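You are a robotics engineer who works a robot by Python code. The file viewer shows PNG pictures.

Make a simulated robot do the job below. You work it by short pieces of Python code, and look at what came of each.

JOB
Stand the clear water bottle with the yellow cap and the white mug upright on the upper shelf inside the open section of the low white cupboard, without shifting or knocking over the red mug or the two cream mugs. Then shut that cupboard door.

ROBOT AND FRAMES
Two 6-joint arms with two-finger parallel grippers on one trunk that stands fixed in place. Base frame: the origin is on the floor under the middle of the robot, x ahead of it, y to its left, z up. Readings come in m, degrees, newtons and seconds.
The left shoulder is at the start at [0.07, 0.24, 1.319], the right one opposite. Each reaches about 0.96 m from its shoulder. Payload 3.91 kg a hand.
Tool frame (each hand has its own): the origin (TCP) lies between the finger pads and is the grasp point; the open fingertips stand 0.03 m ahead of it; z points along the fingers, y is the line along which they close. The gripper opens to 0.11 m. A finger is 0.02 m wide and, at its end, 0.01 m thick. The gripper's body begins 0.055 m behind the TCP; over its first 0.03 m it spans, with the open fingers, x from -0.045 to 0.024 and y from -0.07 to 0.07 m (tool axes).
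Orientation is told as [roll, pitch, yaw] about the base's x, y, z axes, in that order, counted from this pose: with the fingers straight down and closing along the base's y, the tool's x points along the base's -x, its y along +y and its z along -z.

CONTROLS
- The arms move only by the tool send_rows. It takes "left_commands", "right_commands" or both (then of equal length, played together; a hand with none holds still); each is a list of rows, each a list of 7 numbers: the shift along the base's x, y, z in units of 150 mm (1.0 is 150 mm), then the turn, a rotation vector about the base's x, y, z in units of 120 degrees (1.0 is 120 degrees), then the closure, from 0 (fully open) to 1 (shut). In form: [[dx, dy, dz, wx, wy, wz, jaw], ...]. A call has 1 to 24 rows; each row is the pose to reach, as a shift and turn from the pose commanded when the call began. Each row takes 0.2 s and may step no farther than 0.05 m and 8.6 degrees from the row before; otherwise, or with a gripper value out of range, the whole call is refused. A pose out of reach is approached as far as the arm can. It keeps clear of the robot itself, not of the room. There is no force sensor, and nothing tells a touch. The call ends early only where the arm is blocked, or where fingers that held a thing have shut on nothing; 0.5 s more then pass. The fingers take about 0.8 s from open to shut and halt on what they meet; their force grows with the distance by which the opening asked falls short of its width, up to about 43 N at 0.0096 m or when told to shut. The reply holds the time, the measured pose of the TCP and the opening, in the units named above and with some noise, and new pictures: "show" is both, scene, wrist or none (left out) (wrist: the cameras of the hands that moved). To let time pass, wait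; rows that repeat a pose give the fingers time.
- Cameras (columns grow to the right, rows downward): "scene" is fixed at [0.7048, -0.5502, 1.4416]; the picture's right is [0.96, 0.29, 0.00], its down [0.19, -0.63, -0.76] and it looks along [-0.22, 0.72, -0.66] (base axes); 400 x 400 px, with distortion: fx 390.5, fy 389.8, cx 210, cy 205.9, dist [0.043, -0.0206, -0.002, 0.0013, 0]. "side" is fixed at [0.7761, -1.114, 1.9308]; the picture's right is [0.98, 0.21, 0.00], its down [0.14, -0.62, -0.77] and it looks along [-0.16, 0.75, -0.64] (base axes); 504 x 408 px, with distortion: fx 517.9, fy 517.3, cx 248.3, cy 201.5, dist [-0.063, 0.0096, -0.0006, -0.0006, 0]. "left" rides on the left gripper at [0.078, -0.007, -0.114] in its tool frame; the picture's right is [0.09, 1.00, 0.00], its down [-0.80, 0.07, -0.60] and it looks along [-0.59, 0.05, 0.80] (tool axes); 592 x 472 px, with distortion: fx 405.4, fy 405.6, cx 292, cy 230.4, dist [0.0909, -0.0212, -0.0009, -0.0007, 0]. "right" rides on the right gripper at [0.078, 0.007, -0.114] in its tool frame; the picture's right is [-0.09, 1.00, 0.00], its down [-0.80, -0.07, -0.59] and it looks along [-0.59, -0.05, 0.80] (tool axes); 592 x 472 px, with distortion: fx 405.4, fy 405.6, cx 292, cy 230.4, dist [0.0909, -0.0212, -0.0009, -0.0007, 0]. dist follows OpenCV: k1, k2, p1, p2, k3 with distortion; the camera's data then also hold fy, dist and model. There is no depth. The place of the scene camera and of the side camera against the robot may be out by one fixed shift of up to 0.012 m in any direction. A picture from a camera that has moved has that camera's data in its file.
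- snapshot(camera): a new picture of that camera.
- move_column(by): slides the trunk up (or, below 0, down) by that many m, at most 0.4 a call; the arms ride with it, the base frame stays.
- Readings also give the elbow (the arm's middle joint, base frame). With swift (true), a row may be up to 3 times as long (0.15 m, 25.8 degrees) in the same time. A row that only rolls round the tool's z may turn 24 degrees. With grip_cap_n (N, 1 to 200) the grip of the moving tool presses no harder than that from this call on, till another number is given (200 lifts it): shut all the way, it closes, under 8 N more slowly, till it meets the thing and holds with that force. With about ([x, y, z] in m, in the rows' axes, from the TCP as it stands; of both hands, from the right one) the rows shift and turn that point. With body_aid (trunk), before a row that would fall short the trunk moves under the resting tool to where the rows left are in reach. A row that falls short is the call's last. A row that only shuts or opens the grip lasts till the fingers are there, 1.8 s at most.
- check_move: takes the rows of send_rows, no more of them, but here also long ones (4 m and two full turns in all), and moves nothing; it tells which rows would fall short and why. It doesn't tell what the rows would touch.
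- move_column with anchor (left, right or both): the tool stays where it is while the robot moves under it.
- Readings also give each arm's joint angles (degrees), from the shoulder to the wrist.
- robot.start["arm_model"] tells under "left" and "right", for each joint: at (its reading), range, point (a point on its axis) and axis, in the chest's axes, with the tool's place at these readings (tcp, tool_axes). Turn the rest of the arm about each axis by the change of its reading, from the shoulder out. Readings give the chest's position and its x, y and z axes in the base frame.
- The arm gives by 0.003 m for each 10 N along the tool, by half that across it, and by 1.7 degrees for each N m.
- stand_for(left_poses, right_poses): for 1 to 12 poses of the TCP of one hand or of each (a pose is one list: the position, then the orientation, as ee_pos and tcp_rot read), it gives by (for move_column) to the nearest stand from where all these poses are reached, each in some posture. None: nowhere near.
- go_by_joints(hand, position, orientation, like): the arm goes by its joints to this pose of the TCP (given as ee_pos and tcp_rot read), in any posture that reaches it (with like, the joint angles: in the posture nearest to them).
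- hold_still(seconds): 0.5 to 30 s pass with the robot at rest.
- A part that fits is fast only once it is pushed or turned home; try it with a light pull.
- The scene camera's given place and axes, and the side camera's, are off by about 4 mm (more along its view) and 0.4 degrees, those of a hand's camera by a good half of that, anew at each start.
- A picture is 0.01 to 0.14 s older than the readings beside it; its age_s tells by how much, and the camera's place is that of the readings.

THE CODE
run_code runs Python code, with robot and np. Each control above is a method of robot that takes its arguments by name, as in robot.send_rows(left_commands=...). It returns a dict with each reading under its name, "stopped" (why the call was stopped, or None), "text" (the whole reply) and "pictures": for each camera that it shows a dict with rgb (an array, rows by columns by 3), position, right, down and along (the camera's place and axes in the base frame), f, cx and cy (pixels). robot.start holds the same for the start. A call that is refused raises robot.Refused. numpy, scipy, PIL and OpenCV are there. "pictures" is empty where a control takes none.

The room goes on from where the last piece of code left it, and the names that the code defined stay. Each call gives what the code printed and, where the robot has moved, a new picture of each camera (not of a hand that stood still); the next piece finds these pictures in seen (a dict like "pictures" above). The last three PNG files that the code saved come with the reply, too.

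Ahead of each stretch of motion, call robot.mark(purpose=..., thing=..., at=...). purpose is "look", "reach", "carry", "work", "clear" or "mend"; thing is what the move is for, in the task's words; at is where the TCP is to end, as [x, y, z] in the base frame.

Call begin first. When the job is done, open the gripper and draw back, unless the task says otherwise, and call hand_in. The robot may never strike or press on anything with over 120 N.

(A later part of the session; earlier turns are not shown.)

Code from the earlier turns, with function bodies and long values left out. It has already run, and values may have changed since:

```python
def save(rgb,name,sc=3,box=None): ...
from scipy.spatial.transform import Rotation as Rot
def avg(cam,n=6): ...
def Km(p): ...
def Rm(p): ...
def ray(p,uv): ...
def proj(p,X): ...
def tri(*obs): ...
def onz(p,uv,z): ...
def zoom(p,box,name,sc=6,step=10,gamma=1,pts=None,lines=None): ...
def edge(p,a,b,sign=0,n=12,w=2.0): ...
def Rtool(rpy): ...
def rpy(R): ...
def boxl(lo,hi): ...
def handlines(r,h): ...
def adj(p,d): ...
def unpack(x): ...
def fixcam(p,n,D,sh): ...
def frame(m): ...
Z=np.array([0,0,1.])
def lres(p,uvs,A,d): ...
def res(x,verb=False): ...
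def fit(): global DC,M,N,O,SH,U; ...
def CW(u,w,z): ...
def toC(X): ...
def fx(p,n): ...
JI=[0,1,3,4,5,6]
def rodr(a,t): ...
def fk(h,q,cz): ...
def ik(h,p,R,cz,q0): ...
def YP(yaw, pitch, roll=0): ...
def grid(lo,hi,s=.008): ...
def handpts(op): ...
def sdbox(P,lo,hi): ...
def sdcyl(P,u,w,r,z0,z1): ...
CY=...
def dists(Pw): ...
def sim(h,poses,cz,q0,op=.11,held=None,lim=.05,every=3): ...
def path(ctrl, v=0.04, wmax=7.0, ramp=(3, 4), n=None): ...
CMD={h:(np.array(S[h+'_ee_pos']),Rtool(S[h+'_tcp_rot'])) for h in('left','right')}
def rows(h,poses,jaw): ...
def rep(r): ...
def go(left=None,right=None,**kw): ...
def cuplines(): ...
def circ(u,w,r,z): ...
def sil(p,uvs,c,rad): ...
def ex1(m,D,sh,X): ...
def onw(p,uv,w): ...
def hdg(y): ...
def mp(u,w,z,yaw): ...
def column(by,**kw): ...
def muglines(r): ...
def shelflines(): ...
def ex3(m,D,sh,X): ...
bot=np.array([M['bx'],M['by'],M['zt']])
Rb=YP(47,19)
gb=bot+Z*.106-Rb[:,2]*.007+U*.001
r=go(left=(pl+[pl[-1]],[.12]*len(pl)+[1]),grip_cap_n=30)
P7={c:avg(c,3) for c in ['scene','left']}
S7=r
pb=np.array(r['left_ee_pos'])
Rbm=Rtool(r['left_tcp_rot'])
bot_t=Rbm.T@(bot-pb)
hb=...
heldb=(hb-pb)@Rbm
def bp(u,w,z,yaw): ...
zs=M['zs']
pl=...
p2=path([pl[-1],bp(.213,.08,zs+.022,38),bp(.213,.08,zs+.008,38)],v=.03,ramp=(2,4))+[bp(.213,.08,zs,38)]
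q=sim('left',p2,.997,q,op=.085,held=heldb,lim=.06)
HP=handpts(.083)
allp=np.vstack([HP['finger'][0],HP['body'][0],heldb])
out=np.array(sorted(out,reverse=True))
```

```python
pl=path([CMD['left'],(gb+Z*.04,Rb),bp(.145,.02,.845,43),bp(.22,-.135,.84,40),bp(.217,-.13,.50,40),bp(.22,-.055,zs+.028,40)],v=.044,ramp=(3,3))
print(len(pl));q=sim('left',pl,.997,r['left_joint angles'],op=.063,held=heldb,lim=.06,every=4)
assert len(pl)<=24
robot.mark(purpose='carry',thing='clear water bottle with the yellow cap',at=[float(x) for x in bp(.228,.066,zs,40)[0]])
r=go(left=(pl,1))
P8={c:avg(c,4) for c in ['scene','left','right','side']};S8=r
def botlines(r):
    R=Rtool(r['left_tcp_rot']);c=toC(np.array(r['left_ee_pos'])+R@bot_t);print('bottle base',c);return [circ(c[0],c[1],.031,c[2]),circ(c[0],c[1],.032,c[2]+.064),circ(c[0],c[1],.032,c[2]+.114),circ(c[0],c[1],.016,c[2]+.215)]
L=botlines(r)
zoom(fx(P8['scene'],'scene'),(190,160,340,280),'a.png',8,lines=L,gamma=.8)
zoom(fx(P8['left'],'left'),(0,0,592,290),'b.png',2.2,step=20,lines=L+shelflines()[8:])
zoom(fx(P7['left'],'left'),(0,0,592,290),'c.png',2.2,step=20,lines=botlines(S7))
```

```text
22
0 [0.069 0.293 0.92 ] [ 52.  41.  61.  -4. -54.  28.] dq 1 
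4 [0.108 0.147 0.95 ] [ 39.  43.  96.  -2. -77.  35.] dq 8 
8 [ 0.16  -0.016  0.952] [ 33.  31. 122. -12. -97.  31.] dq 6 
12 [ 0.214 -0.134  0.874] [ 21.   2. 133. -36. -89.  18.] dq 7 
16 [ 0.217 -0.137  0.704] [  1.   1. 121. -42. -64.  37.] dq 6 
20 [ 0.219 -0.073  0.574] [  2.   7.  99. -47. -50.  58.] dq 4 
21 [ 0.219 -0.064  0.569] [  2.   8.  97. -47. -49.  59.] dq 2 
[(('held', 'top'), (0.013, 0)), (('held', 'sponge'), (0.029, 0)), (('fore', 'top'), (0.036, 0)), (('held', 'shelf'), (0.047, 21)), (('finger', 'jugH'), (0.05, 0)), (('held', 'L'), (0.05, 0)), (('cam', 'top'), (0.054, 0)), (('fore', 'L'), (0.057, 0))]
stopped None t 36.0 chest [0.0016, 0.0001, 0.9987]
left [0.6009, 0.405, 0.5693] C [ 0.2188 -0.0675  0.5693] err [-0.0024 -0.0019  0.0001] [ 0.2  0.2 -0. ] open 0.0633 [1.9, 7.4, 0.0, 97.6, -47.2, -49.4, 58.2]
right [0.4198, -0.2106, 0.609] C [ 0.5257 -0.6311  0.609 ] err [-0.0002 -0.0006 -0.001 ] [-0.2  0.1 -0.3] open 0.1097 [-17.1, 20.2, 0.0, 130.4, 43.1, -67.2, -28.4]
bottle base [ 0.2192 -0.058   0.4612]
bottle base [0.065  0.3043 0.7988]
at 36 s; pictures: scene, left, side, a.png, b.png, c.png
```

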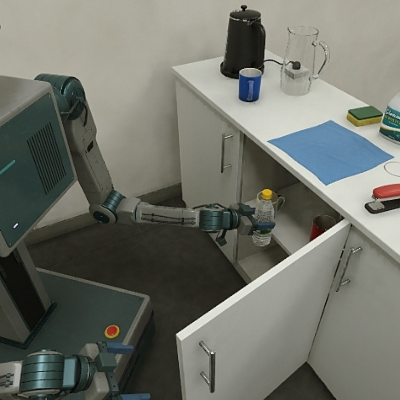

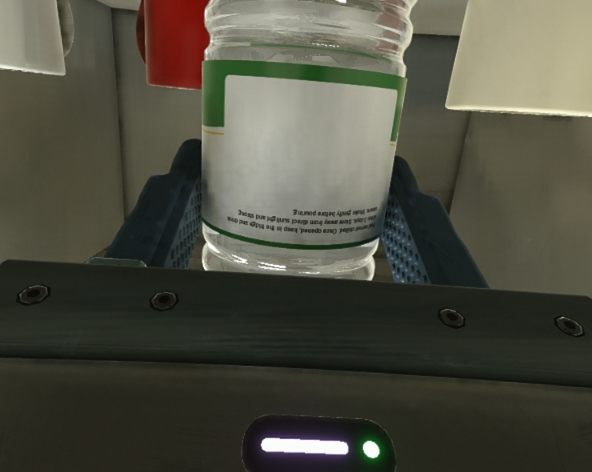

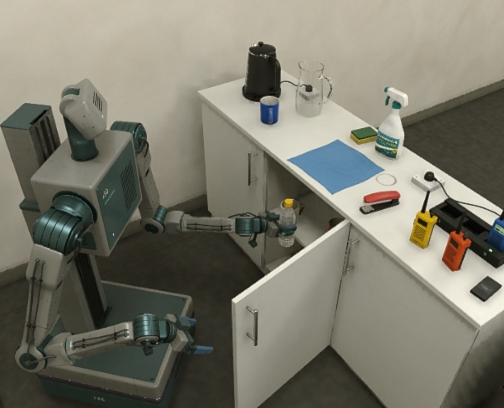

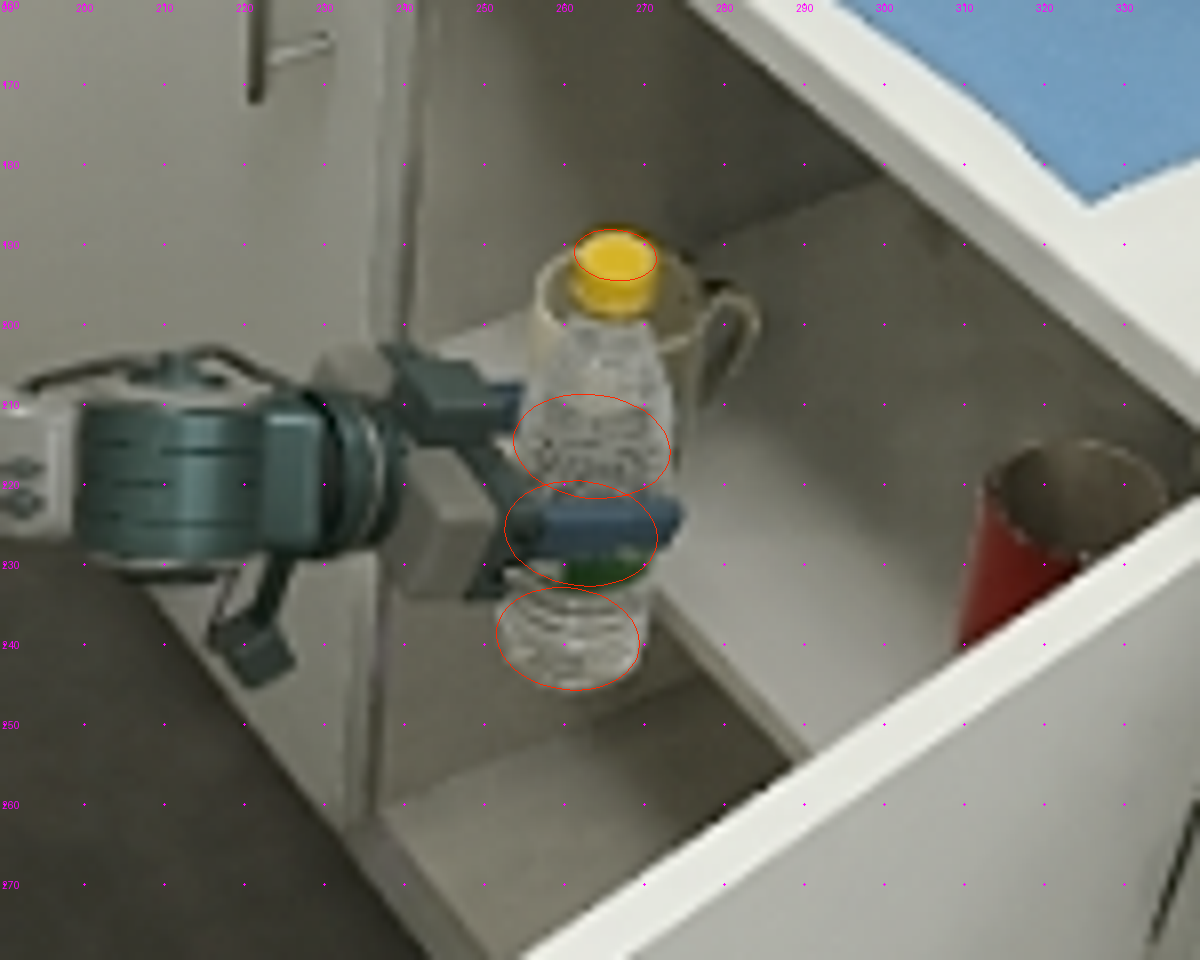

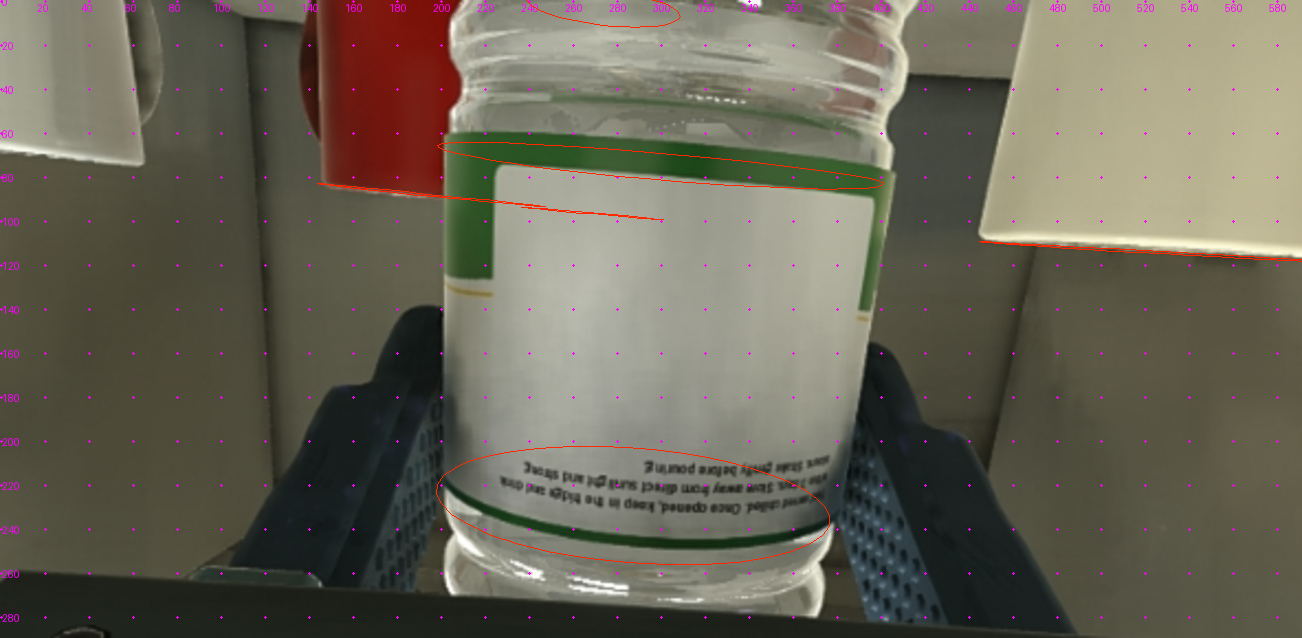

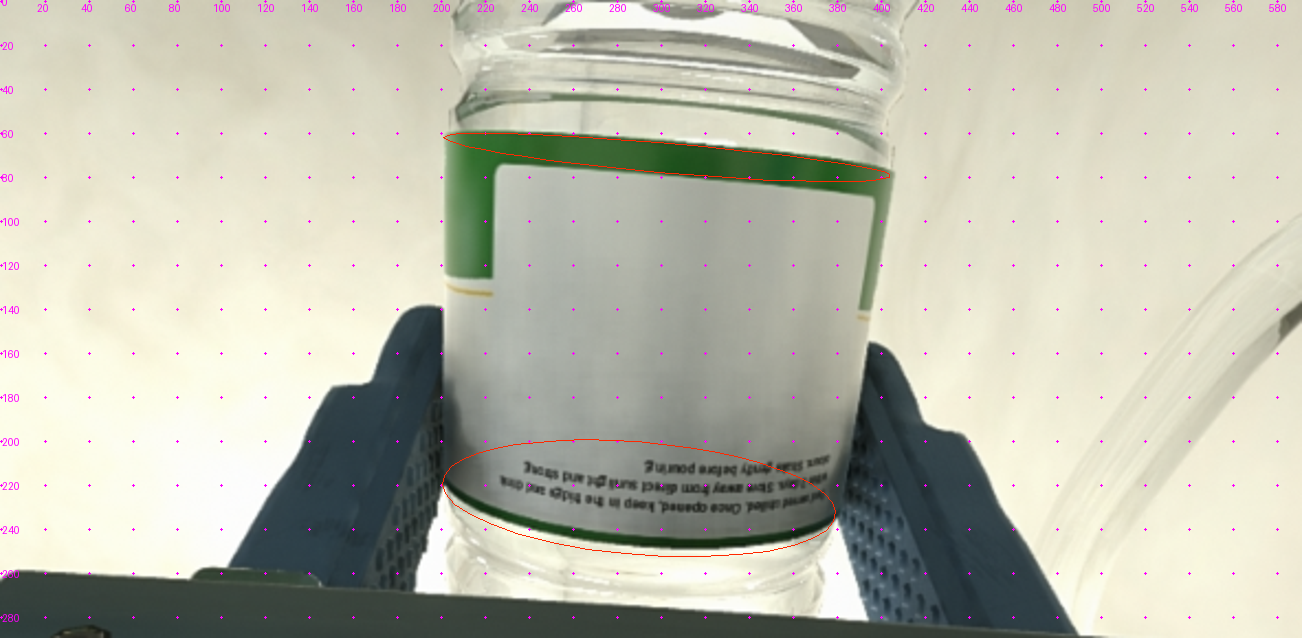

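```python
pl=path([CMD['left'],bp(.229,.069,zs+.024,40),bp(.229,.069,zs+.008,40)],v=.03,ramp=(2,4))+[bp(.229,.069,zs+.003,40),bp(.229,.069,zs-.0015,40)]
robot.mark(purpose='carry',thing='clear water bottle with the yellow cap',at=[float(x) for x in pl[-1][0]])
r=go(left=(pl,1))
P9={c:avg(c,4) for c in ['scene','left','right','side']};S9=r
L=botlines(r)
zoom(fx(P9['scene'],'scene'),(200,160,350,280),'a.png',8,gamma=.8)
zoom(fx(P9['left'],'left'),(0,0,592,290),'b.png',2.2,step=20,lines=shelflines()[8:])
for P in (P7,P8,P9): print(P['left']['position'])
```

```text
stopped None t 38.2 chest [0.0018, 0.0003, 0.9987]
left [0.6954, 0.4874, 0.5419] C [0.2275 0.0575 0.5419] err [-0.0019 -0.0009  0.0022] [ 0.1  0.2 -0. ] open 0.0633 [15.8, 14.5, 0.0, 74.1, -45.4, -40.3, 65.2]
right [0.4197, -0.2104, 0.6091] C [ 0.5255 -0.631   0.6091] err [-0.0003 -0.0004 -0.0009] [-0.2  0.1 -0.3] open 0.1097 [-17.1, 20.2, 0.0, 130.4, 43.1, -67.2, -28.4]
bottle base [0.2279 0.0669 0.4338]
[0.6615 0.6665 0.8697]
[0.5013 0.3144 0.5313]
[0.5961 0.3969 0.5042]
at 38 s; pictures: scene, left, side, a.png, b.png
```

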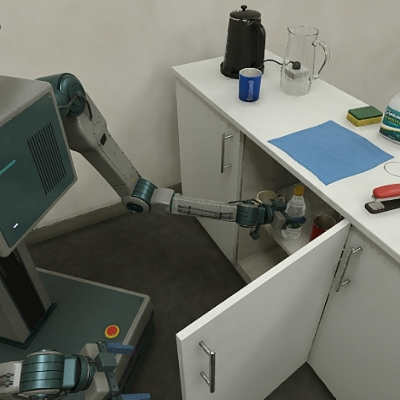

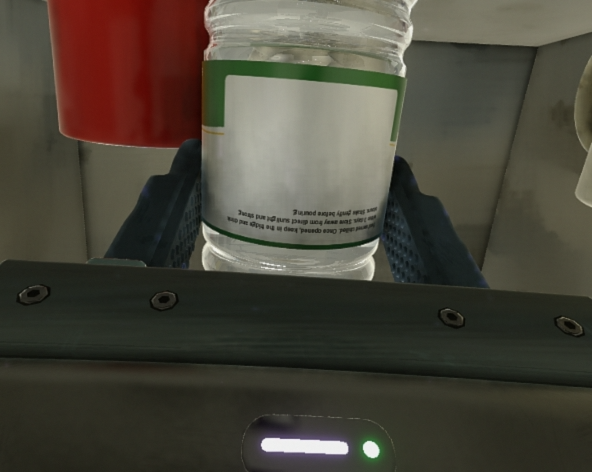

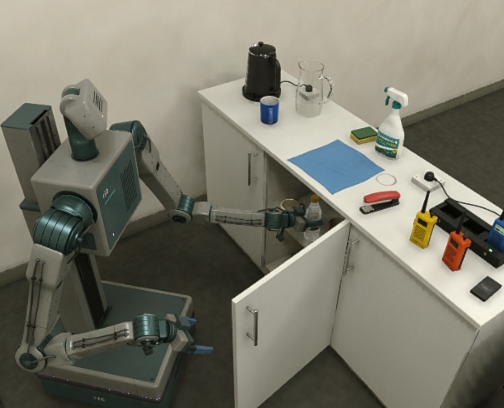

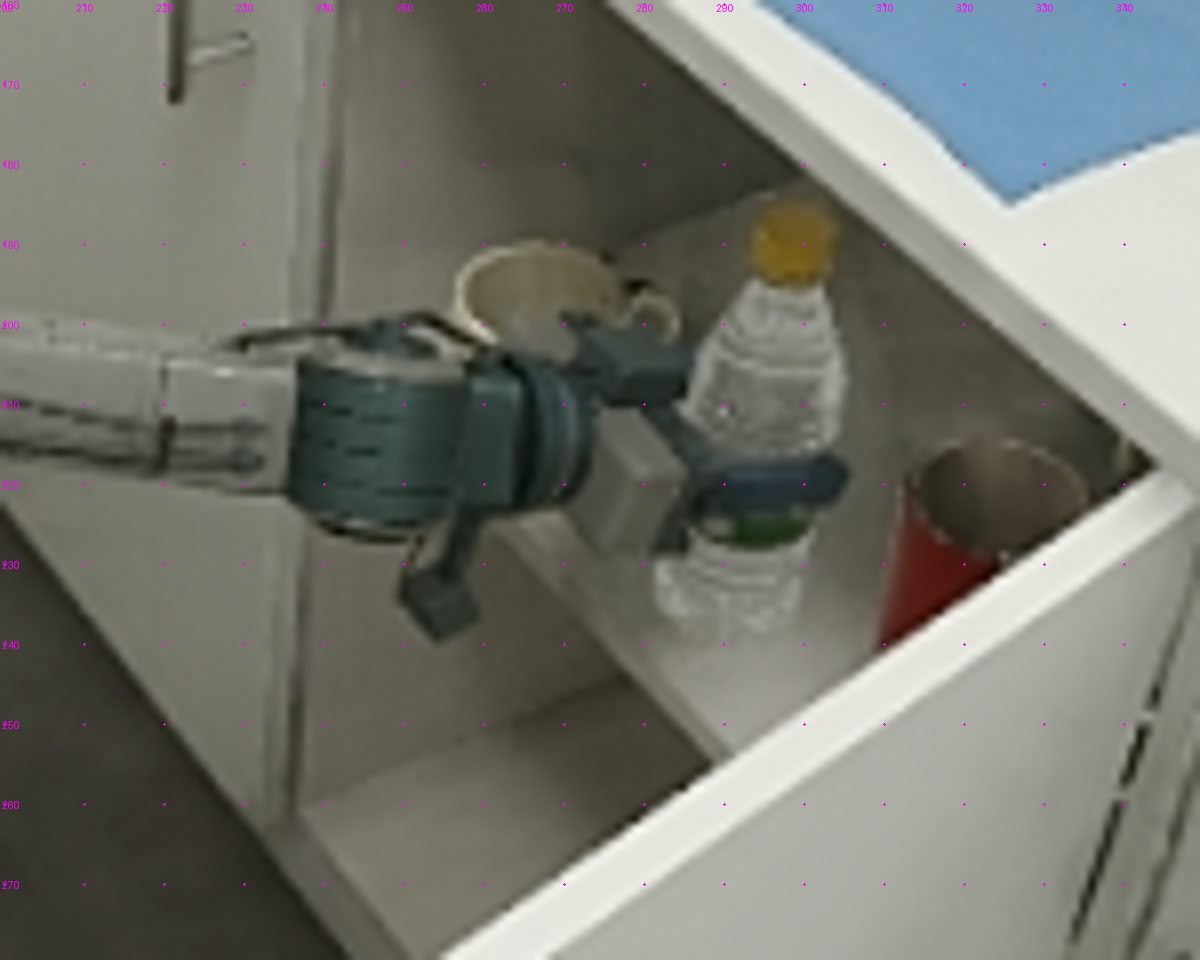

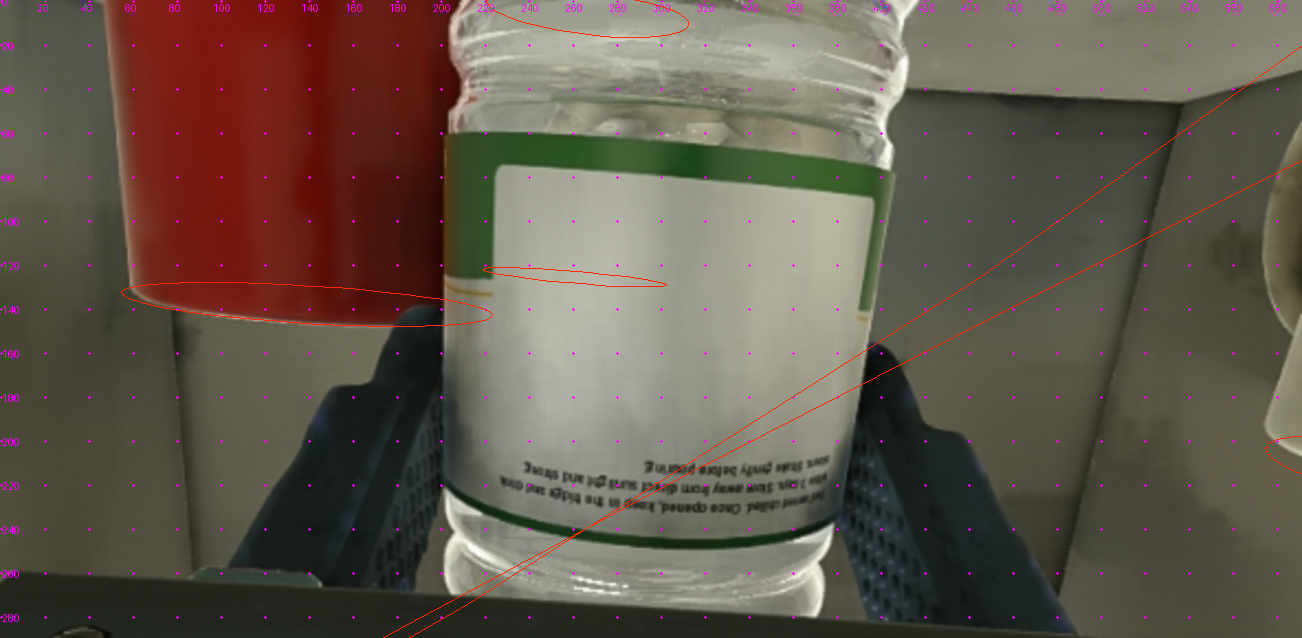

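```python
CY['bottle']=(.228,.067,.033,.43,.65)
DA=M['da'];H=np.array([M['dx'],M['dy'],0])+hdg(DA)*M['dL']+hdg(DA-90)*M['dt'];print(H,toC(H),toC([M['lx'],M['ly'],0]))
FP=np.vstack([grid((-.0095,-.01,.005),(.0095,.01,.0295),.002),grid((-.011,-.015,-.055),(.011,.015,.005),.002)])
def dp(phi,rad,ztip,R,gap=0):
    n=hdg(phi-90);p=H-hdg(phi)*rad+Z*ztip-R[:,2]*.03
    P=p+FP@R.T;P=P[P[:,2]<max(M['dzt'],P[:,2].min()+.03)]
    return (p+n*(gap-((P-H)@n).min()),R)
for cz in(1.2,1.26,1.32):
  for rad in(.27,.31,.35):
    for yaw,pitch in((20,65),(20,75),(45,70),(20,85)):
        q,e=ik('left',*dp(DA,rad,.742,YP(yaw,pitch),.015),cz,[30,-15,0,60,-10,-60,20])
        q2,e2=ik('left',*dp(10,rad,.742,YP(yaw,pitch)),cz,q)
        print(cz,rad,yaw,pitch,q[JI].round(),round(e,3),q2[JI].round(),fk('left',q2,cz)[2][3])
```

```text
[0.8435 0.2299 0.    ] [ 0.5142 -0.02    0.    ] [-0.011  -0.0182  0.    ]
1.2 0.27 20 65 [ 38. -23.  58. -24. -78.  31.] 0.205 [  9. -18. 104. -25. -89.  14.] [0.1546 0.1161 0.8184]
1.2 0.27 20 75 [ 41. -23.  53. -22. -86.  33.] 0.101 [  15.  -14.  100.  -20. -100.   16.] [0.1917 0.1375 0.822 ]
1.2 0.27 45 70 [ 45. -23.  46. -27. -86.  61.] 0.196 [ 14. -19.  98. -33. -97.  39.] [0.1864 0.1064 0.8301]
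1.2 0.27 20 85 [ 45. -23.  48. -19. -91.  35.] 0.0 [  20.  -11.   95.  -13. -110.   18.] [0.2267 0.1587 0.8298]
1.2 0.31 20 65 [ 37. -23.  57. -19. -80.  30.] 0.351 [  4. -21. 110. -28. -88.  11.] [0.1159 0.092  0.8204]
1.2 0.31 20 75 [ 42. -23.  52. -17. -87.  33.] 0.245 [   9.  -17.  107.  -23. -101.   13.] [0.1546 0.1163 0.8183]
1.2 0.31 45 70 [ 46. -23.  44. -22. -88.  61.] 0.341 [  9. -23. 105. -37. -96.  36.] [0.1482 0.0824 0.8295]
1.2 0.31 20 85 [ 46. -23.  46. -14. -92.  36.] 0.131 [  15.  -14.  102.  -17. -111.   16.] [0.1911 0.1409 0.821 ]
1.2 0.35 20 65 [ 37. -23.  57. -13. -81.  30.] 0.495 [ -2. -23. 116. -28. -88.   9.] [0.0804 0.0794 0.8229]
1.2 0.35 20 75 [ 42. -23.  50. -11. -88.  33.] 0.388 [   4.  -21.  113.  -26. -100.   10.] [0.1161 0.0913 0.8207]
1.2 0.35 45 70 [ 47. -23.  41. -16. -89.  62.] 0.484 [  4. -23. 110. -35. -98.  34.] [0.1181 0.0794 0.8258]
1.2 0.35 20 85 [ 46. -23.  44.  -9. -93.  37.] 0.272 [   9.  -17.  108.  -20. -112.   14.] [0.1542 0.1196 0.8172]
1.26 0.27 20 65 [ 36. -23.  50. -28. -69.  36.] 0.138 [  7. -16.  97. -24. -80.  18.] [0.1392 0.1296 0.8712]
1.26 0.27 20 75 [ 40. -23.  45. -25. -76.  37.] 0.038 [ 12. -13.  94. -18. -92.  18.] [0.1753 0.1476 0.8746]
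1.26 0.27 45 70 [ 45. -23.  36. -30. -77.  66.] 0.129 [ 12. -17.  92. -31. -89.  43.] [0.1725 0.1195 0.8817]
1.26 0.27 20 85 [ 46. -21.  37. -18. -81.  37.] 0.0 [  17.  -10.   88.  -12. -101.   20.] [0.2108 0.166  0.882 ]
1.26 0.31 20 65 [ 36. -23.  49. -23. -70.  34.] 0.285 [  1. -18. 103. -26. -80.  15.] [0.1001 0.1098 0.8724]
1.26 0.31 20 75 [ 41. -23.  44. -20. -77.  36.] 0.182 [  7. -16. 100. -20. -92.  16.] [0.1369 0.1298 0.8708]
1.26 0.31 45 70 [ 46. -23.  33. -25. -77.  66.] 0.275 [  6. -20.  98. -34. -89.  41.] [0.1336 0.0994 0.8801]
1.26 0.31 20 85 [ 45. -23.  38. -17. -82.  38.] 0.07 [  12.  -13.   95.  -14. -102.   18.] [0.1734 0.1506 0.8734]
1.26 0.35 20 65 [ 36. -23.  48. -17. -71.  32.] 0.428 [ -4. -22. 109. -28. -78.  13.] [0.0606 0.0872 0.8797]
1.26 0.35 20 75 [ 41. -23.  42. -14. -78.  36.] 0.324 [  1. -19. 106. -23. -92.  14.] [0.0979 0.1092 0.8724]
1.26 0.35 45 70 [ 50. -23.  25. -19. -76.  67.] 0.417 [  1. -23. 104. -36. -88.  38.] [0.0951 0.0794 0.8836]
1.26 0.35 20 85 [ 46. -23.  34. -11. -82.  38.] 0.21 [   7.  -15.  102.  -17. -103.   16.] [0.1352 0.1327 0.8697]
1.32 0.27 20 65 [ 37. -23.  38. -34. -59.  44.] 0.053 [  6. -14.  89. -22. -72.  21.] [0.1326 0.1426 0.9267]
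1.32 0.27 20 75 [ 42. -22.  32. -27. -66.  42.] 0.0 [ 11. -12.  86. -17. -83.  21.] [0.1672 0.1576 0.9303]
1.32 0.27 45 70 [ 49. -23.  18. -35. -64.  76.] 0.042 [ 11. -15.  84. -29. -81.  47.] [0.1668 0.1323 0.9363]
1.32 0.27 20 85 [ 53. -20.  14. -16. -66.  42.] 0.0 [ 16.  -9.  80. -11. -92.  21.] [0.2029 0.1733 0.9378]
1.32 0.31 20 65 [ 38. -23.  37. -29. -59.  42.] 0.2 [  0. -16.  95. -24. -72.  19.] [0.0932 0.1264 0.9268]
1.32 0.31 20 75 [ 42. -23.  31. -24. -66.  42.] 0.102 [  5. -14.  92. -19. -83.  19.] [0.128  0.1428 0.926 ]
1.32 0.31 45 70 [ 57. -23.   2. -29. -58.  79.] 0.183 [ 51. -16.   2. -37. -78.  80.] [0.3896 0.1278 1.088 ]
1.32 0.31 20 85 [ 48. -23.  23. -19. -70.  43.] 0.0 [ 11. -11.  88. -13. -94.  20.] [0.164  0.1603 0.9289]
1.32 0.35 20 65 [ 38. -23.  35. -23. -59.  39.] 0.344 [ -5. -19. 100. -26. -71.  18.] [0.0539 0.1084 0.9321]
1.32 0.35 20 75 [ 44. -23.  26. -18. -65.  41.] 0.243 [ -0. -16.  98. -21. -83.  18.] [0.0887 0.126  0.9267]
1.32 0.35 45 70 [ 57. -23.   2. -23. -57.  75.] 0.327 [ 48. -18.   2. -41. -82.  84.] [0.3759 0.1141 1.0768]
1.32 0.35 20 85 [ 58. -23.   2. -13. -61.  46.] 0.125 [ 52. -11.   2. -11. -83.  35.] [0.4022 0.1646 1.0907]
at 38 s; pictures: none, as the robot has not moved
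```

```python
p,R=CMD['left']
pl=path([CMD['left'],(p-hdg(40)*.10+Z*.018,R),(p-hdg(42)*.175+Z*.04,YP(38,25))],v=.04,ramp=(3,2))
q=sim('left',pl,.998,r['left_joint angles'],op=.083)
robot.mark(purpose='clear',thing='clear water bottle with the yellow cap',at=[float(x) for x in pl[-1][0]])
r=go(left=([CMD['left']]+pl,.245))
P10={c:avg(c,4) for c in ['scene','left','right','side']};S10=r
zoom(fx(P10['scene'],'scene'),(200,160,350,280),'a.png',8,gamma=.8,lines=botlines(S9))
zoom(fx(P10['left'],'left'),(0,0,592,290),'b.png',2.2,step=20,lines=shelflines()[8:]+botlines(S9))
```

```text
0 [0.227 0.048 0.542] [ 15.  14.  75. -46. -41.  65.] dq 1 
3 [ 0.221 -0.042  0.56 ] [  5.  10.  93. -43. -49.  58.] dq 6 
6 [ 0.219 -0.115  0.58 ] [ -2.   4. 106. -40. -55.  48.] dq 2 
[(('finger', 'bottle'), (0.008, 0)), (('body', 'bottle'), (0.023, 0)), (('finger', 'cream1'), (0.027, 0)), (('finger', 'red'), (0.031, 0)), (('body', 'cream1'), (0.031, 0))]
stopped None t 40.9 chest [0.0012, -0.0007, 0.9975]
left [0.5647, 0.37, 0.5801] C [ 0.218  -0.1179  0.5801] err [-0.0025 -0.0012  0.0004] [ 0.1 -0.2  0. ] open 0.0832 [-2.1, 4.2, 0.0, 106.8, -40.4, -55.0, 48.5]
right [0.4196, -0.2109, 0.6098] C [ 0.5257 -0.6315  0.6098] err [-0.0004 -0.0009 -0.0002] [-0.1  0.1 -0.2] open 0.1097 [-17.0, 20.2, 0.0, 130.3, 43.1, -67.3, -28.4]
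bottle base [0.2279 0.0669 0.4338]
bottle base [0.2279 0.0669 0.4338]
at 41 s; pictures: scene, left, side, a.png, b.png
```

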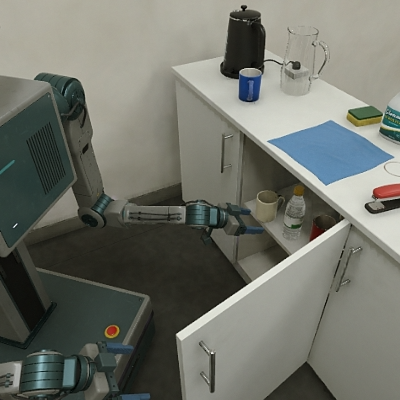

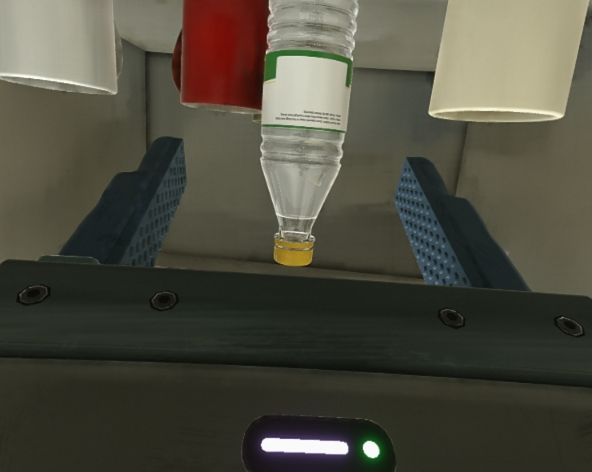

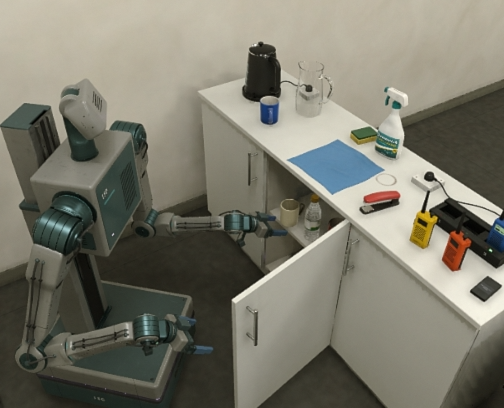

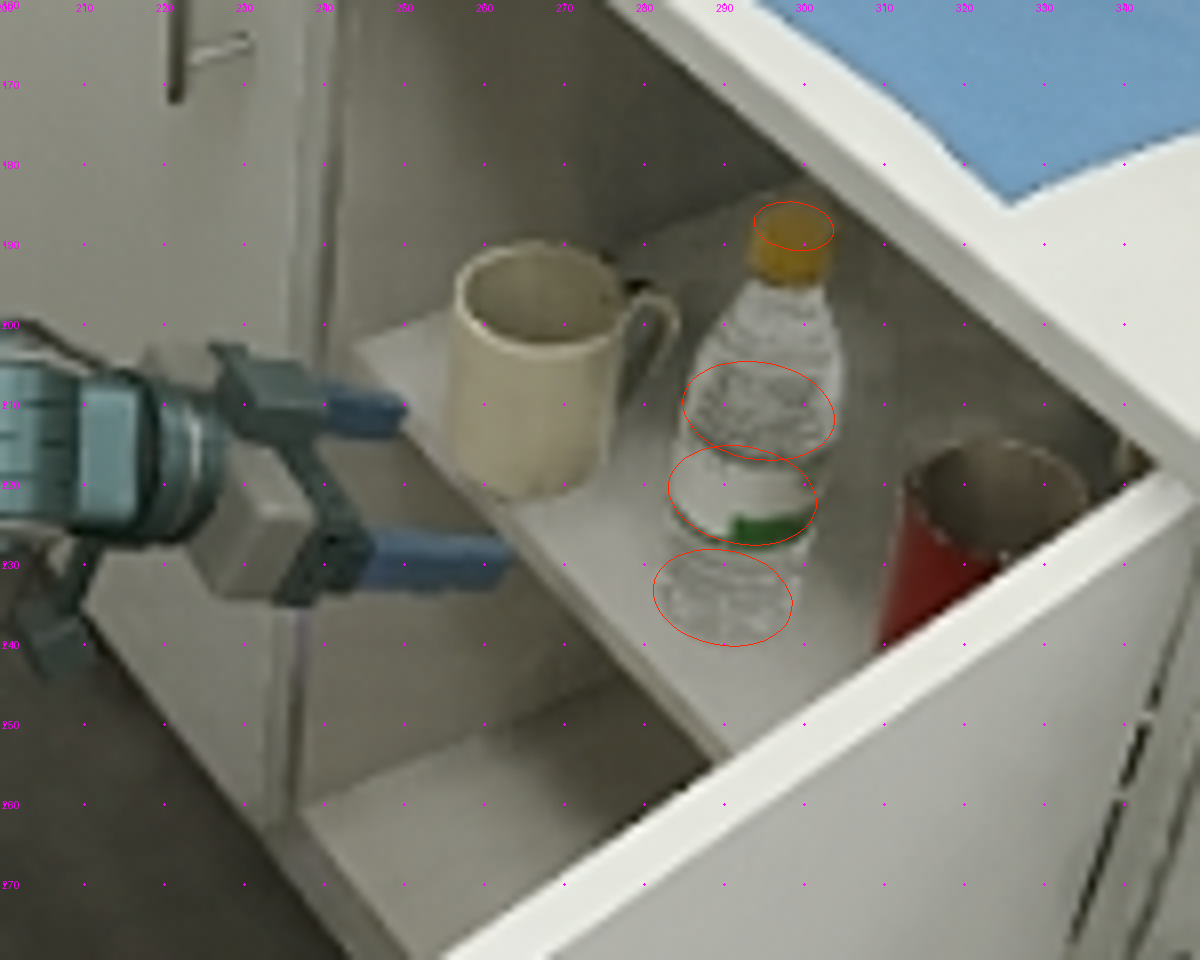

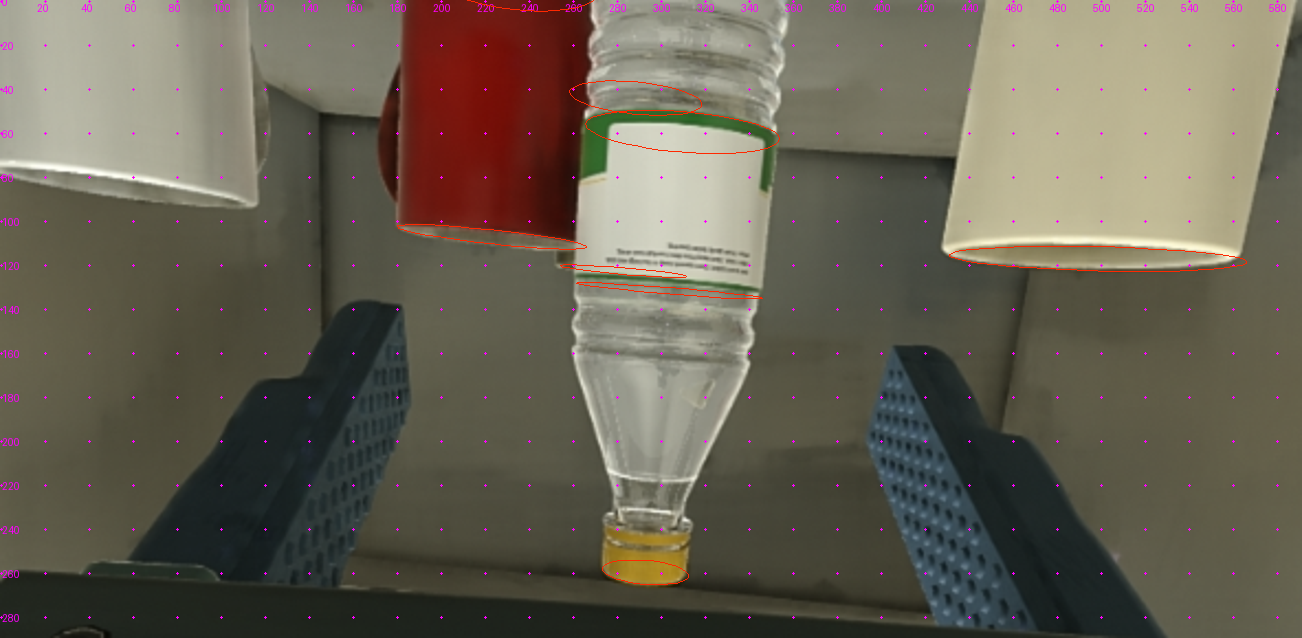

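```python
UP=.275;cz=.9975+UP;RAD=.255
st=(CMD['left'][0]+Z*UP,CMD['left'][1])
for dz in(.15,.2,.25): sim('left',[(CMD['left'][0]+Z*dz,st[1])],.9975+dz,r['left_joint angles'],op=.083)
hook=dp(DA,RAD,.744,YP(18,79),.016)
pl=path([st,(hook[0]+Z*.10+np.array([-.02,.04,0]),YP(18,77)),(hook[0]+Z*.06,hook[1]),hook],v=.04,ramp=(3,3))
q=sim('left',pl,cz,r['left_joint angles'],op=0,every=1)
def dpose(phi,gap=0):
    s=(DA-phi)/100;t=np.clip((s-.3)/.7,0,1);t=t*t*(3-2*t)
    return dp(phi,RAD,.744-.008*t,YP(18+27*s,79-29*t),gap)
sv={k:M[k] for k in('dx','dy','da')}
for phi in(55,40,25,10,-5,-20,-35,-45):
    c=H-hdg(phi)*M['dL']-hdg(phi-90)*M['dt'];M.update(dx=c[0],dy=c[1],da=phi);print('phi',phi)
    q=sim('left',[dpose(phi)],cz,q,op=0)
    if phi>30: sim('right',[(CMD['right'][0]+Z*UP,CMD['right'][1])],cz,r['right_joint angles'],lim=.1)
M.update(sv)
```

```text
0 [ 0.219 -0.115  0.73 ] [ -2.   4. 106. -40. -55.  48.] dq 1 
[]
0 [ 0.219 -0.115  0.78 ] [ -2.   4. 106. -40. -55.  48.] dq 1 
[(('finger', 'top'), (0.047, 0))]
0 [ 0.219 -0.115  0.83 ] [ -2.   4. 106. -40. -55.  48.] dq 1 
[]
0 [ 0.23  -0.12   0.855] [ -1.   3. 106. -39. -56.  46.] dq 3 
1 [ 0.253 -0.13   0.857] [  1.  -0. 106. -37. -59.  40.] dq 5 
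2 [ 0.287 -0.144  0.858] [  5.  -4. 105. -35. -64.  34.] dq 6 
3 [ 0.321 -0.158  0.86 ] [  8.  -8. 103. -34. -68.  29.] dq 5 
4 [ 0.355 -0.173  0.861] [ 11. -12. 100. -34. -73.  26.] dq 5 
5 [ 0.389 -0.187  0.862] [ 15. -15.  97. -34. -77.  24.] dq 4 
6 [ 0.423 -0.201  0.863] [ 19. -17.  92. -33. -81.  23.] dq 5 
7 [ 0.457 -0.215  0.864] [ 23. -19.  87. -32. -85.  23.] dq 5 
8 [ 0.491 -0.23   0.864] [ 28. -21.  80. -30. -88.  24.] dq 6 
9 [ 0.526 -0.244  0.862] [ 32. -22.  73. -28. -90.  25.] dq 8 
10 [ 0.56  -0.258  0.858] [ 38. -22.  63. -24. -91.  28.] dq 9 
11 [ 0.584 -0.267  0.835] [ 41. -23.  53. -23. -87.  31.] dq 10 
12 [ 0.592 -0.269  0.803] [ 42. -22.  46. -22. -81.  33.] dq 7 
13 [ 0.593 -0.27   0.782] [ 43. -21.  42. -22. -78.  35.] dq 4 
14 [ 0.593 -0.27   0.773] [ 43. -21.  40. -22. -76.  35.] dq 2 
[(('finger', 'door'), (0.014, 14)), (('body', 'door'), (0.047, 14))]
phi 55
0 [ 0.578 -0.272  0.773] [ 40. -21.  46. -22. -79.  33.] dq 7 
[(('finger', 'door'), (-0.001, 0)), (('body', 'door'), (0.047, 0))]
0 [ 0.525 -0.631  0.885] [-17.  20. 130.  43. -67. -29.] dq 0 
[]
phi 40
0 [ 0.509 -0.281  0.773] [ 28. -21.  67. -24. -86.  30.] dq 20 
[(('finger', 'door'), (-0.001, 0)), (('body', 'door'), (0.047, 0))]
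0 [ 0.525 -0.631  0.885] [-17.  20. 130.  43. -67. -29.] dq 0 
[]
phi 25
0 [ 0.439 -0.27   0.773] [ 20. -18.  80. -22. -91.  29.] dq 13 
[(('finger', 'door'), (-0.001, 0)), (('body', 'door'), (0.047, 0))]
phi 10
0 [ 0.379 -0.245  0.772] [ 15. -13.  88. -20. -91.  30.] dq 9 
[(('finger', 'door'), (-0.002, 0)), (('body', 'door'), (0.043, 0))]
phi -5
0 [ 0.325 -0.205  0.769] [ 11.  -7.  93. -19. -85.  33.] dq 6 
[(('finger', 'door'), (-0.001, 0)), (('body', 'door'), (0.034, 0))]
phi -20
0 [ 0.286 -0.154  0.764] [  9.  -1.  93. -20. -77.  38.] dq 8 
[(('finger', 'door'), (-0.001, 0)), (('body', 'door'), (0.036, 0))]
phi -35
0 [ 0.264 -0.092  0.76 ] [ 11.   5.  87. -22. -70.  45.] dq 7 
[(('finger', 'door'), (-0.001, 0)), (('body', 'door'), (0.049, 0))]
phi -45
0 [ 0.259 -0.046  0.759] [ 15.   8.  80. -21. -67.  48.] dq 7 
[(('finger', 'door'), (-0.001, 0)), (('finger', 'top'), (0.014, 0)), (('body', 'top'), (0.034, 0))]
at 41 s; pictures: none, as the robot has not moved
```

```python
UP=.285;RAD=.25
hook=dp(DA,RAD,.744,YP(18,79),.016)
robot.mark(purpose='reach',thing='cupboard door',at=[float(x) for x in hook[0]])
r=column(UP);cz=r['chest position'][2]
pl=path([CMD['left'],(hook[0]+Z*.078+np.array([-.02,.04,0]),YP(18,78)),(hook[0]+Z*.055,hook[1]),hook],v=.04,ramp=(3,3))
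q=sim('left',pl,cz,r['left_joint angles'],op=0,every=2)
jaw=np.minimum(1,.245+np.arange(1,len(pl)+1)*.25)
ck=robot.check_move(left_commands=rows('left',pl,jaw))['text'];print(ck)
if 'every row is in reach' in ck:
    r=go(left=(pl,jaw))
    P11={c:avg(c,3) for c in ['scene','side']}
    zoom(fx(P11['scene'],'scene'),(200,130,380,330),'a.png',6,gamma=.8)
```

```text
stopped None t 44.8 chest [0.0015, -0.001, 1.282]
left [0.5652, 0.3689, 0.8639] C [ 0.2191 -0.1183  0.8639] err [-0.002  -0.0023 -0.0008] [ 0.1 -0.2  0. ] open 0.0832 [-2.1, 4.1, 0.0, 106.8, -40.5, -54.9, 48.6]
right [0.4203, -0.2127, 0.8942] C [ 0.5275 -0.6322  0.8942] err [ 0.0003 -0.0027 -0.0008] [-0.1  0.1 -0.2] open 0.1097 [-17.1, 20.2, 0.0, 130.2, 43.2, -67.2, -28.4]
0 [ 0.231 -0.12   0.864] [ -1.   3. 106. -39. -56.  45.] dq 3 
2 [ 0.291 -0.145  0.862] [  5.  -5. 104. -35. -64.  34.] dq 6 
4 [ 0.363 -0.174  0.858] [ 12. -12.  98. -33. -73.  26.] dq 5 
6 [ 0.435 -0.203  0.854] [ 20. -17.  88. -32. -81.  24.] dq 5 
8 [ 0.507 -0.232  0.849] [ 30. -20.  74. -28. -87.  25.] dq 8 
10 [ 0.577 -0.26   0.836] [ 40. -22.  53. -22. -86.  31.] dq 11 
12 [ 0.592 -0.265  0.782] [ 44. -21.  39. -21. -76.  35.] dq 5 
13 [ 0.593 -0.265  0.773] [ 44. -21.  37. -21. -74.  36.] dq 2 
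[(('finger', 'door'), (0.014, 13)), (('body', 'door'), (0.047, 13))]
left hand would fall short: row 6, 7, 8, 9, 10, 11, 12, 13, 14 (row 6: the arm would meet the robot's body; short by 0.035 m and 6.0 degrees; the last pose is in reach with the trunk moved by 0.05 m; with body_aid the robot looks for a place from which the rows are in reach)
at 45 s; pictures: scene, right, left, side
```

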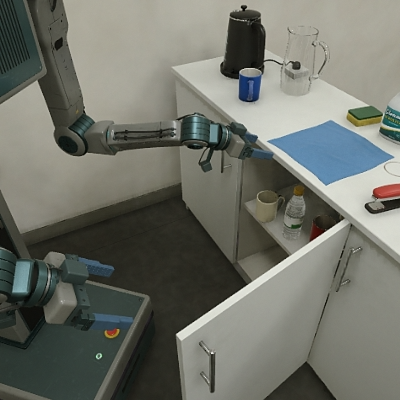

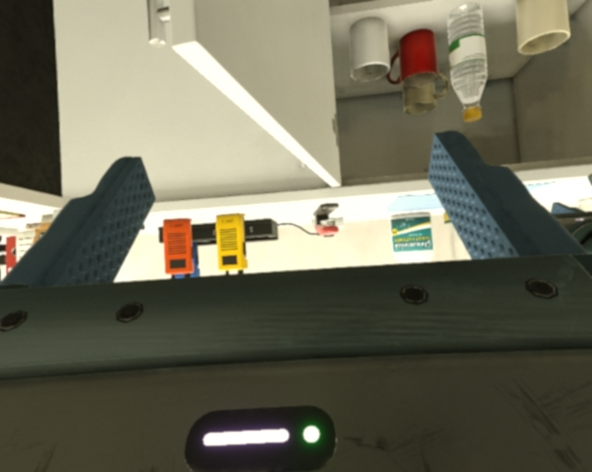

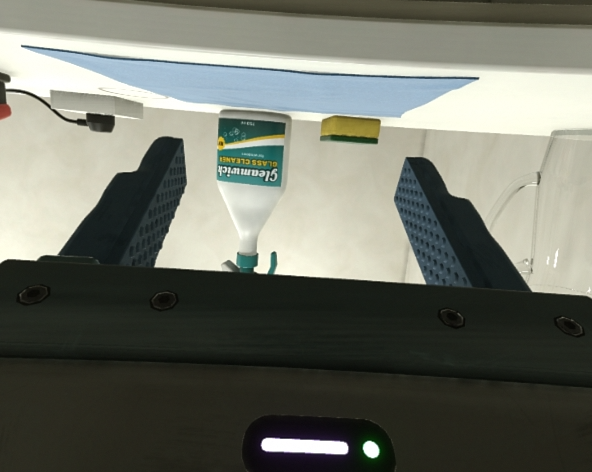

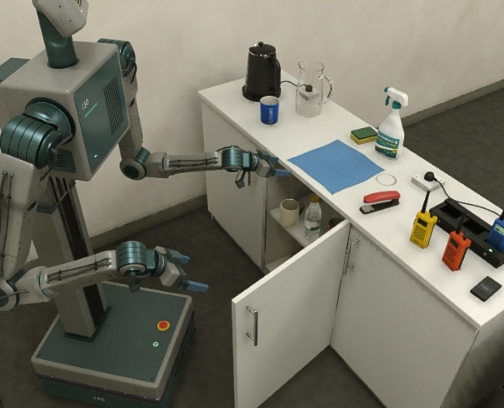

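```python
def chk(poses,h='left'): return robot.check_move(**{h+'_commands':rows(h,poses,1)})['text']
qn=np.array(r['left_joint angles'])
for j1,j4 in((10,95),(20,85),(30,70),(40,50),(50,30),(60,30)):
    lo,hi=-23,-6
    for it in range(5):
        mid=(lo+hi)/2
        qs=[np.array([j1,j2,0,j4,-20,-80,30]) for j2 in np.linspace(0,mid,4)]
        t=chk([fk('left',q_,cz)[:2] for q_ in qs])
        if 'every row' in t: hi=mid
        else: lo=mid;tt=t
    print(j1,j4,lo,hi,tt[:130])
```

```text
10 95 -13.4375 -12.90625 left hand would fall short: row 4 (row 4: the arm would meet the robot's body; short by 0.008 m and 1.0 degrees; the last pose is 
20 85 -12.375 -11.84375 left hand would fall short: row 4 (row 4: the arm would meet the robot's body; short by 0.004 m and 0.0 degrees; the last pose is 
30 70 -15.03125 -14.5 left hand would fall short: row 4 (row 4: the arm would meet the robot's body; short by 0.005 m and 0.0 degrees; the last pose is 
40 50 -18.75 -18.21875 left hand would fall short: row 4 (row 4: the arm would meet the robot's body; short by 0.007 m and 0.0 degrees; the last pose is 
50 30 -21.9375 -21.40625 left hand would fall short: row 4 (row 4: the arm would meet the robot's body; short by 0.007 m and 1.0 degrees; no clear posture 
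60 30 -23 -22.46875 left hand would fall short: row 4 (row 4: the arm would meet the robot's body; short by 0.007 m and 1.0 degrees; no clear posture
at 45 s; pictures: scene, side
```

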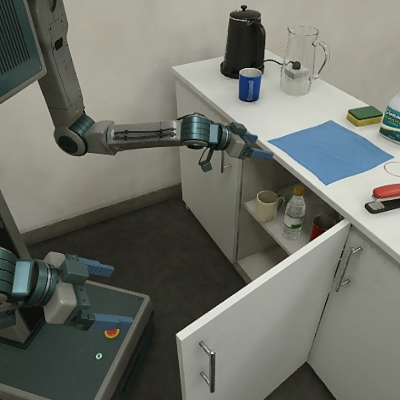

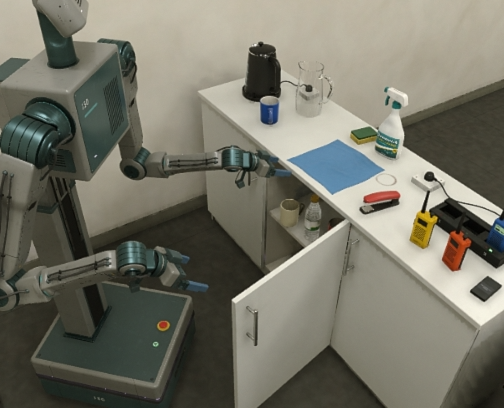

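```python
def TT(tx,ty,spin):   # lean of the fingers toward base x and y (degrees), and heading
    return Rot.from_rotvec([ty,-tx,0],degrees=True).as_matrix()@YP(spin,90)
def marg(q): return q[1]-np.interp(q[0],[10,20,30,40,50,60],[-12.9,-11.8,-14.5,-18.2,-21.4,-22.4])
for rad in(.25,.28):
  for tx,ty in((10,-10),(10,-18),(10,-25),(3,-18),(3,-25)):
    q=np.array([40,-15,0,45,0,-70,30]);o=[]
    for phi,gap in((55,.016),(48,0),(40,0),(30,0),(20,0),(10,0)):
        q,e=ik('left',*dp(phi,rad,.744,TT(tx,ty,25),gap),cz,q);o.append((round(marg(q),1),round(q[3])))
    print(rad,tx,ty,[(float(a),b) for a,b in o])
```

```text
0.25 10 -10 [(2.1, 42), (-0.8, 58), (-1.6, 67), (-0.6, 76), (2.4, 82), (7.3, 86)]
0.25 10 -18 [(4.3, 42), (1.8, 58), (1.2, 67), (2.4, 75), (5.5, 81), (10.4, 85)]
0.25 10 -25 [(6.3, 41), (4.1, 57), (3.6, 65), (4.9, 74), (7.9, 80), (12.8, 83)]
0.25 3 -18 [(7.1, 32), (4.3, 51), (3.4, 61), (4.3, 70), (6.7, 76), (10.4, 80)]
0.25 3 -25 [(9.0, 31), (6.5, 50), (5.7, 60), (6.6, 69), (9.1, 75), (12.7, 78)]
0.28 10 -10 [(-1.3, 45), (-4.6, 61), (-5.3, 71), (-3.8, 80), (0.8, 87), (6.6, 91)]
0.28 10 -18 [(0.8, 46), (-2.0, 62), (-2.4, 71), (-0.6, 80), (4.1, 86), (10.0, 90)]
0.28 10 -25 [(2.9, 45), (0.3, 61), (0.1, 70), (1.9, 79), (6.8, 85), (12.6, 89)]
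0.28 3 -18 [(3.6, 37), (0.6, 56), (-0.2, 66), (1.0, 75), (4.4, 82), (9.9, 86)]
0.28 3 -25 [(5.5, 37), (2.8, 55), (2.1, 65), (3.5, 74), (6.9, 81), (12.4, 84)]
at 45 s; pictures: none, as the robot has not moved
```

```python
RAD=.25
def dpose(phi,gap=0):
    s=(DA-phi)/100;t=np.clip((s-.2)/.75,0,1);t=t*t*(3-2*t)
    return dp(phi,RAD,.744-.009*t,TT(5+23*t,-20+48*t,32+13*s),gap)
hook=dpose(DA,.014)
pl=path([CMD['left'],(hook[0]+np.array([-.03,.19,.09]),TT(14,-6,33)),(hook[0]+np.array([-.004,.02,.08]),hook[1]),hook],v=.04,wmax=7.5,ramp=(3,3))
def margins(pl,q):
    o=[]
    for P in pl: q,e=ik('left',*P,cz,q);o.append(marg(q))
    print(np.round(o,1))
q=sim('left',pl,cz,r['left_joint angles'],op=0,every=2);margins(pl,qn)
jaw=np.minimum(1,.245+np.arange(1,len(pl)+1)*.25)
print(chk(pl))
sp=np.array([2,2,3,4]+[5.2]*14+[4.8,4,3.2,2.4,1.6,.8]);phis=DA+3.2-np.cumsum(sp)/sp.sum()*(DA+3.2-(M['th']-90));print(phis.round(1))
sw=[dpose(min(f,DA),max(0,np.radians(f-DA)*RAD)-.0015*(f<0)) for f in phis];margins(sw,q)
print(chk(pl[1::2]+[hook]+sw[1::2]))
for phi in(55,40,25,10,-5,-20,-35,-45):
    c=H-hdg(phi)*M['dL']-hdg(phi-90)*M['dt'];M.update(dx=c[0],dy=c[1],da=phi);print('phi',phi)
    q=sim('left',[dpose(phi)],cz,q,op=0)
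M.update(sv)
print([round(float(np.degrees(Rot.from_matrix(b[1]@a[1].T).magnitude())),1) for a,b in zip(sw,sw[1:])])
```

```text
0 [ 0.227 -0.116  0.865] [ -1.   4. 106. -37. -57.  46.] dq 3 
2 [ 0.271 -0.122  0.864] [  6.   1. 105. -27. -67.  38.] dq 6 
4 [ 0.325 -0.131  0.863] [ 14.  -1.  99. -17. -78.  33.] dq 6 
6 [ 0.382 -0.143  0.862] [ 22.  -3.  91.  -9. -88.  33.] dq 5 
8 [ 0.444 -0.161  0.86 ] [ 31.  -5.  79.  -0. -93.  35.] dq 6 
10 [ 0.51  -0.196  0.856] [ 37.  -9.  66.   6. -93.  38.] dq 6 
12 [ 0.565 -0.236  0.827] [ 41. -12.  53.   8. -87.  40.] dq 7 
14 [ 0.587 -0.252  0.78 ] [ 45. -13.  39.  10. -77.  39.] dq 6 
15 [ 0.589 -0.254  0.772] [ 45. -13.  37.  10. -75.  39.] dq 3 
[(('finger', 'door'), (0.012, 15)), (('body', 'door'), (0.025, 15))]
[16.8 15.7 14.2 12.9 11.4  9.9  9.3  9.5  9.6  9.6  8.6  7.2  6.3  6.1  6.4  6.6]
every row is in reach
[ 56.2  54.1  51.   46.9  41.6  36.3  30.9  25.6  20.3  14.9   9.6   4.3  -1.1  -6.4 -11.7 -17.1 -22.4 -27.7 -32.7 -36.8 -40.  -42.5 -44.1 -45. ]
[ 6.   5.6  4.8  4.   3.5  3.6  4.1  4.3  4.5  5.2  6.2  7.2  8.5  9.6 10.5 11.5 12.8 14.2 15.7 17.  18.  18.8 19.3 19.5]
every row is in reach
phi 55
0 [ 0.575 -0.256  0.772] [ 42. -13.  43.  10. -78.  39.] dq 6 
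[(('finger', 'door'), (-0.001, 0)), (('body', 'door'), (0.029, 0))]
phi 40
0 [ 0.51  -0.266  0.772] [ 31. -11.  63.  10. -87.  39.] dq 20 
[(('finger', 'door'), (-0.001, 0)), (('body', 'door'), (0.032, 0))]
phi 25
0 [ 0.447 -0.26   0.772] [ 23.  -8.  76.  10. -92.  40.] dq 13 
[(('finger', 'door'), (-0.001, 0)), (('body', 'door'), (0.038, 0))]
phi 10
0 [ 0.384 -0.24   0.771] [ 16.  -6.  86.   1. -91.  39.] dq 11 
[(('finger', 'door'), (-0.001, 0)), (('body', 'door'), (0.036, 0))]
phi -5
0 [ 0.328 -0.201  0.767] [ 11.  -4.  92. -10. -85.  39.] dq 11 
[(('finger', 'door'), (-0.002, 0)), (('body', 'door'), (0.029, 0))]
phi -20
0 [ 0.291 -0.151  0.762] [ 10.  -1.  90. -20. -76.  42.] dq 11 
[(('finger', 'door'), (-0.001, 0)), (('body', 'door'), (0.035, 0))]
phi -35
0 [ 0.269 -0.091  0.758] [ 12.   4.  84. -25. -69.  47.] dq 7 
[(('finger', 'door'), (-0.001, 0))]
phi -45
0 [ 0.264 -0.046  0.758] [ 16.   7.  78. -22. -66.  49.] dq 6 
[(('finger', 'door'), (-0.001, 0)), (('finger', 'top'), (0.014, 0)), (('body', 'top'), (0.033, 0))]
[0.1, 0.4, 0.5, 0.7, 0.7, 0.8, 1.9, 3.1, 4.0, 4.7, 5.3, 5.6, 5.6, 5.4, 5.1, 4.4, 3.6, 2.4, 1.2, 0.5, 0.3, 0.2, 0.1]
at 45 s; pictures: scene, side
```

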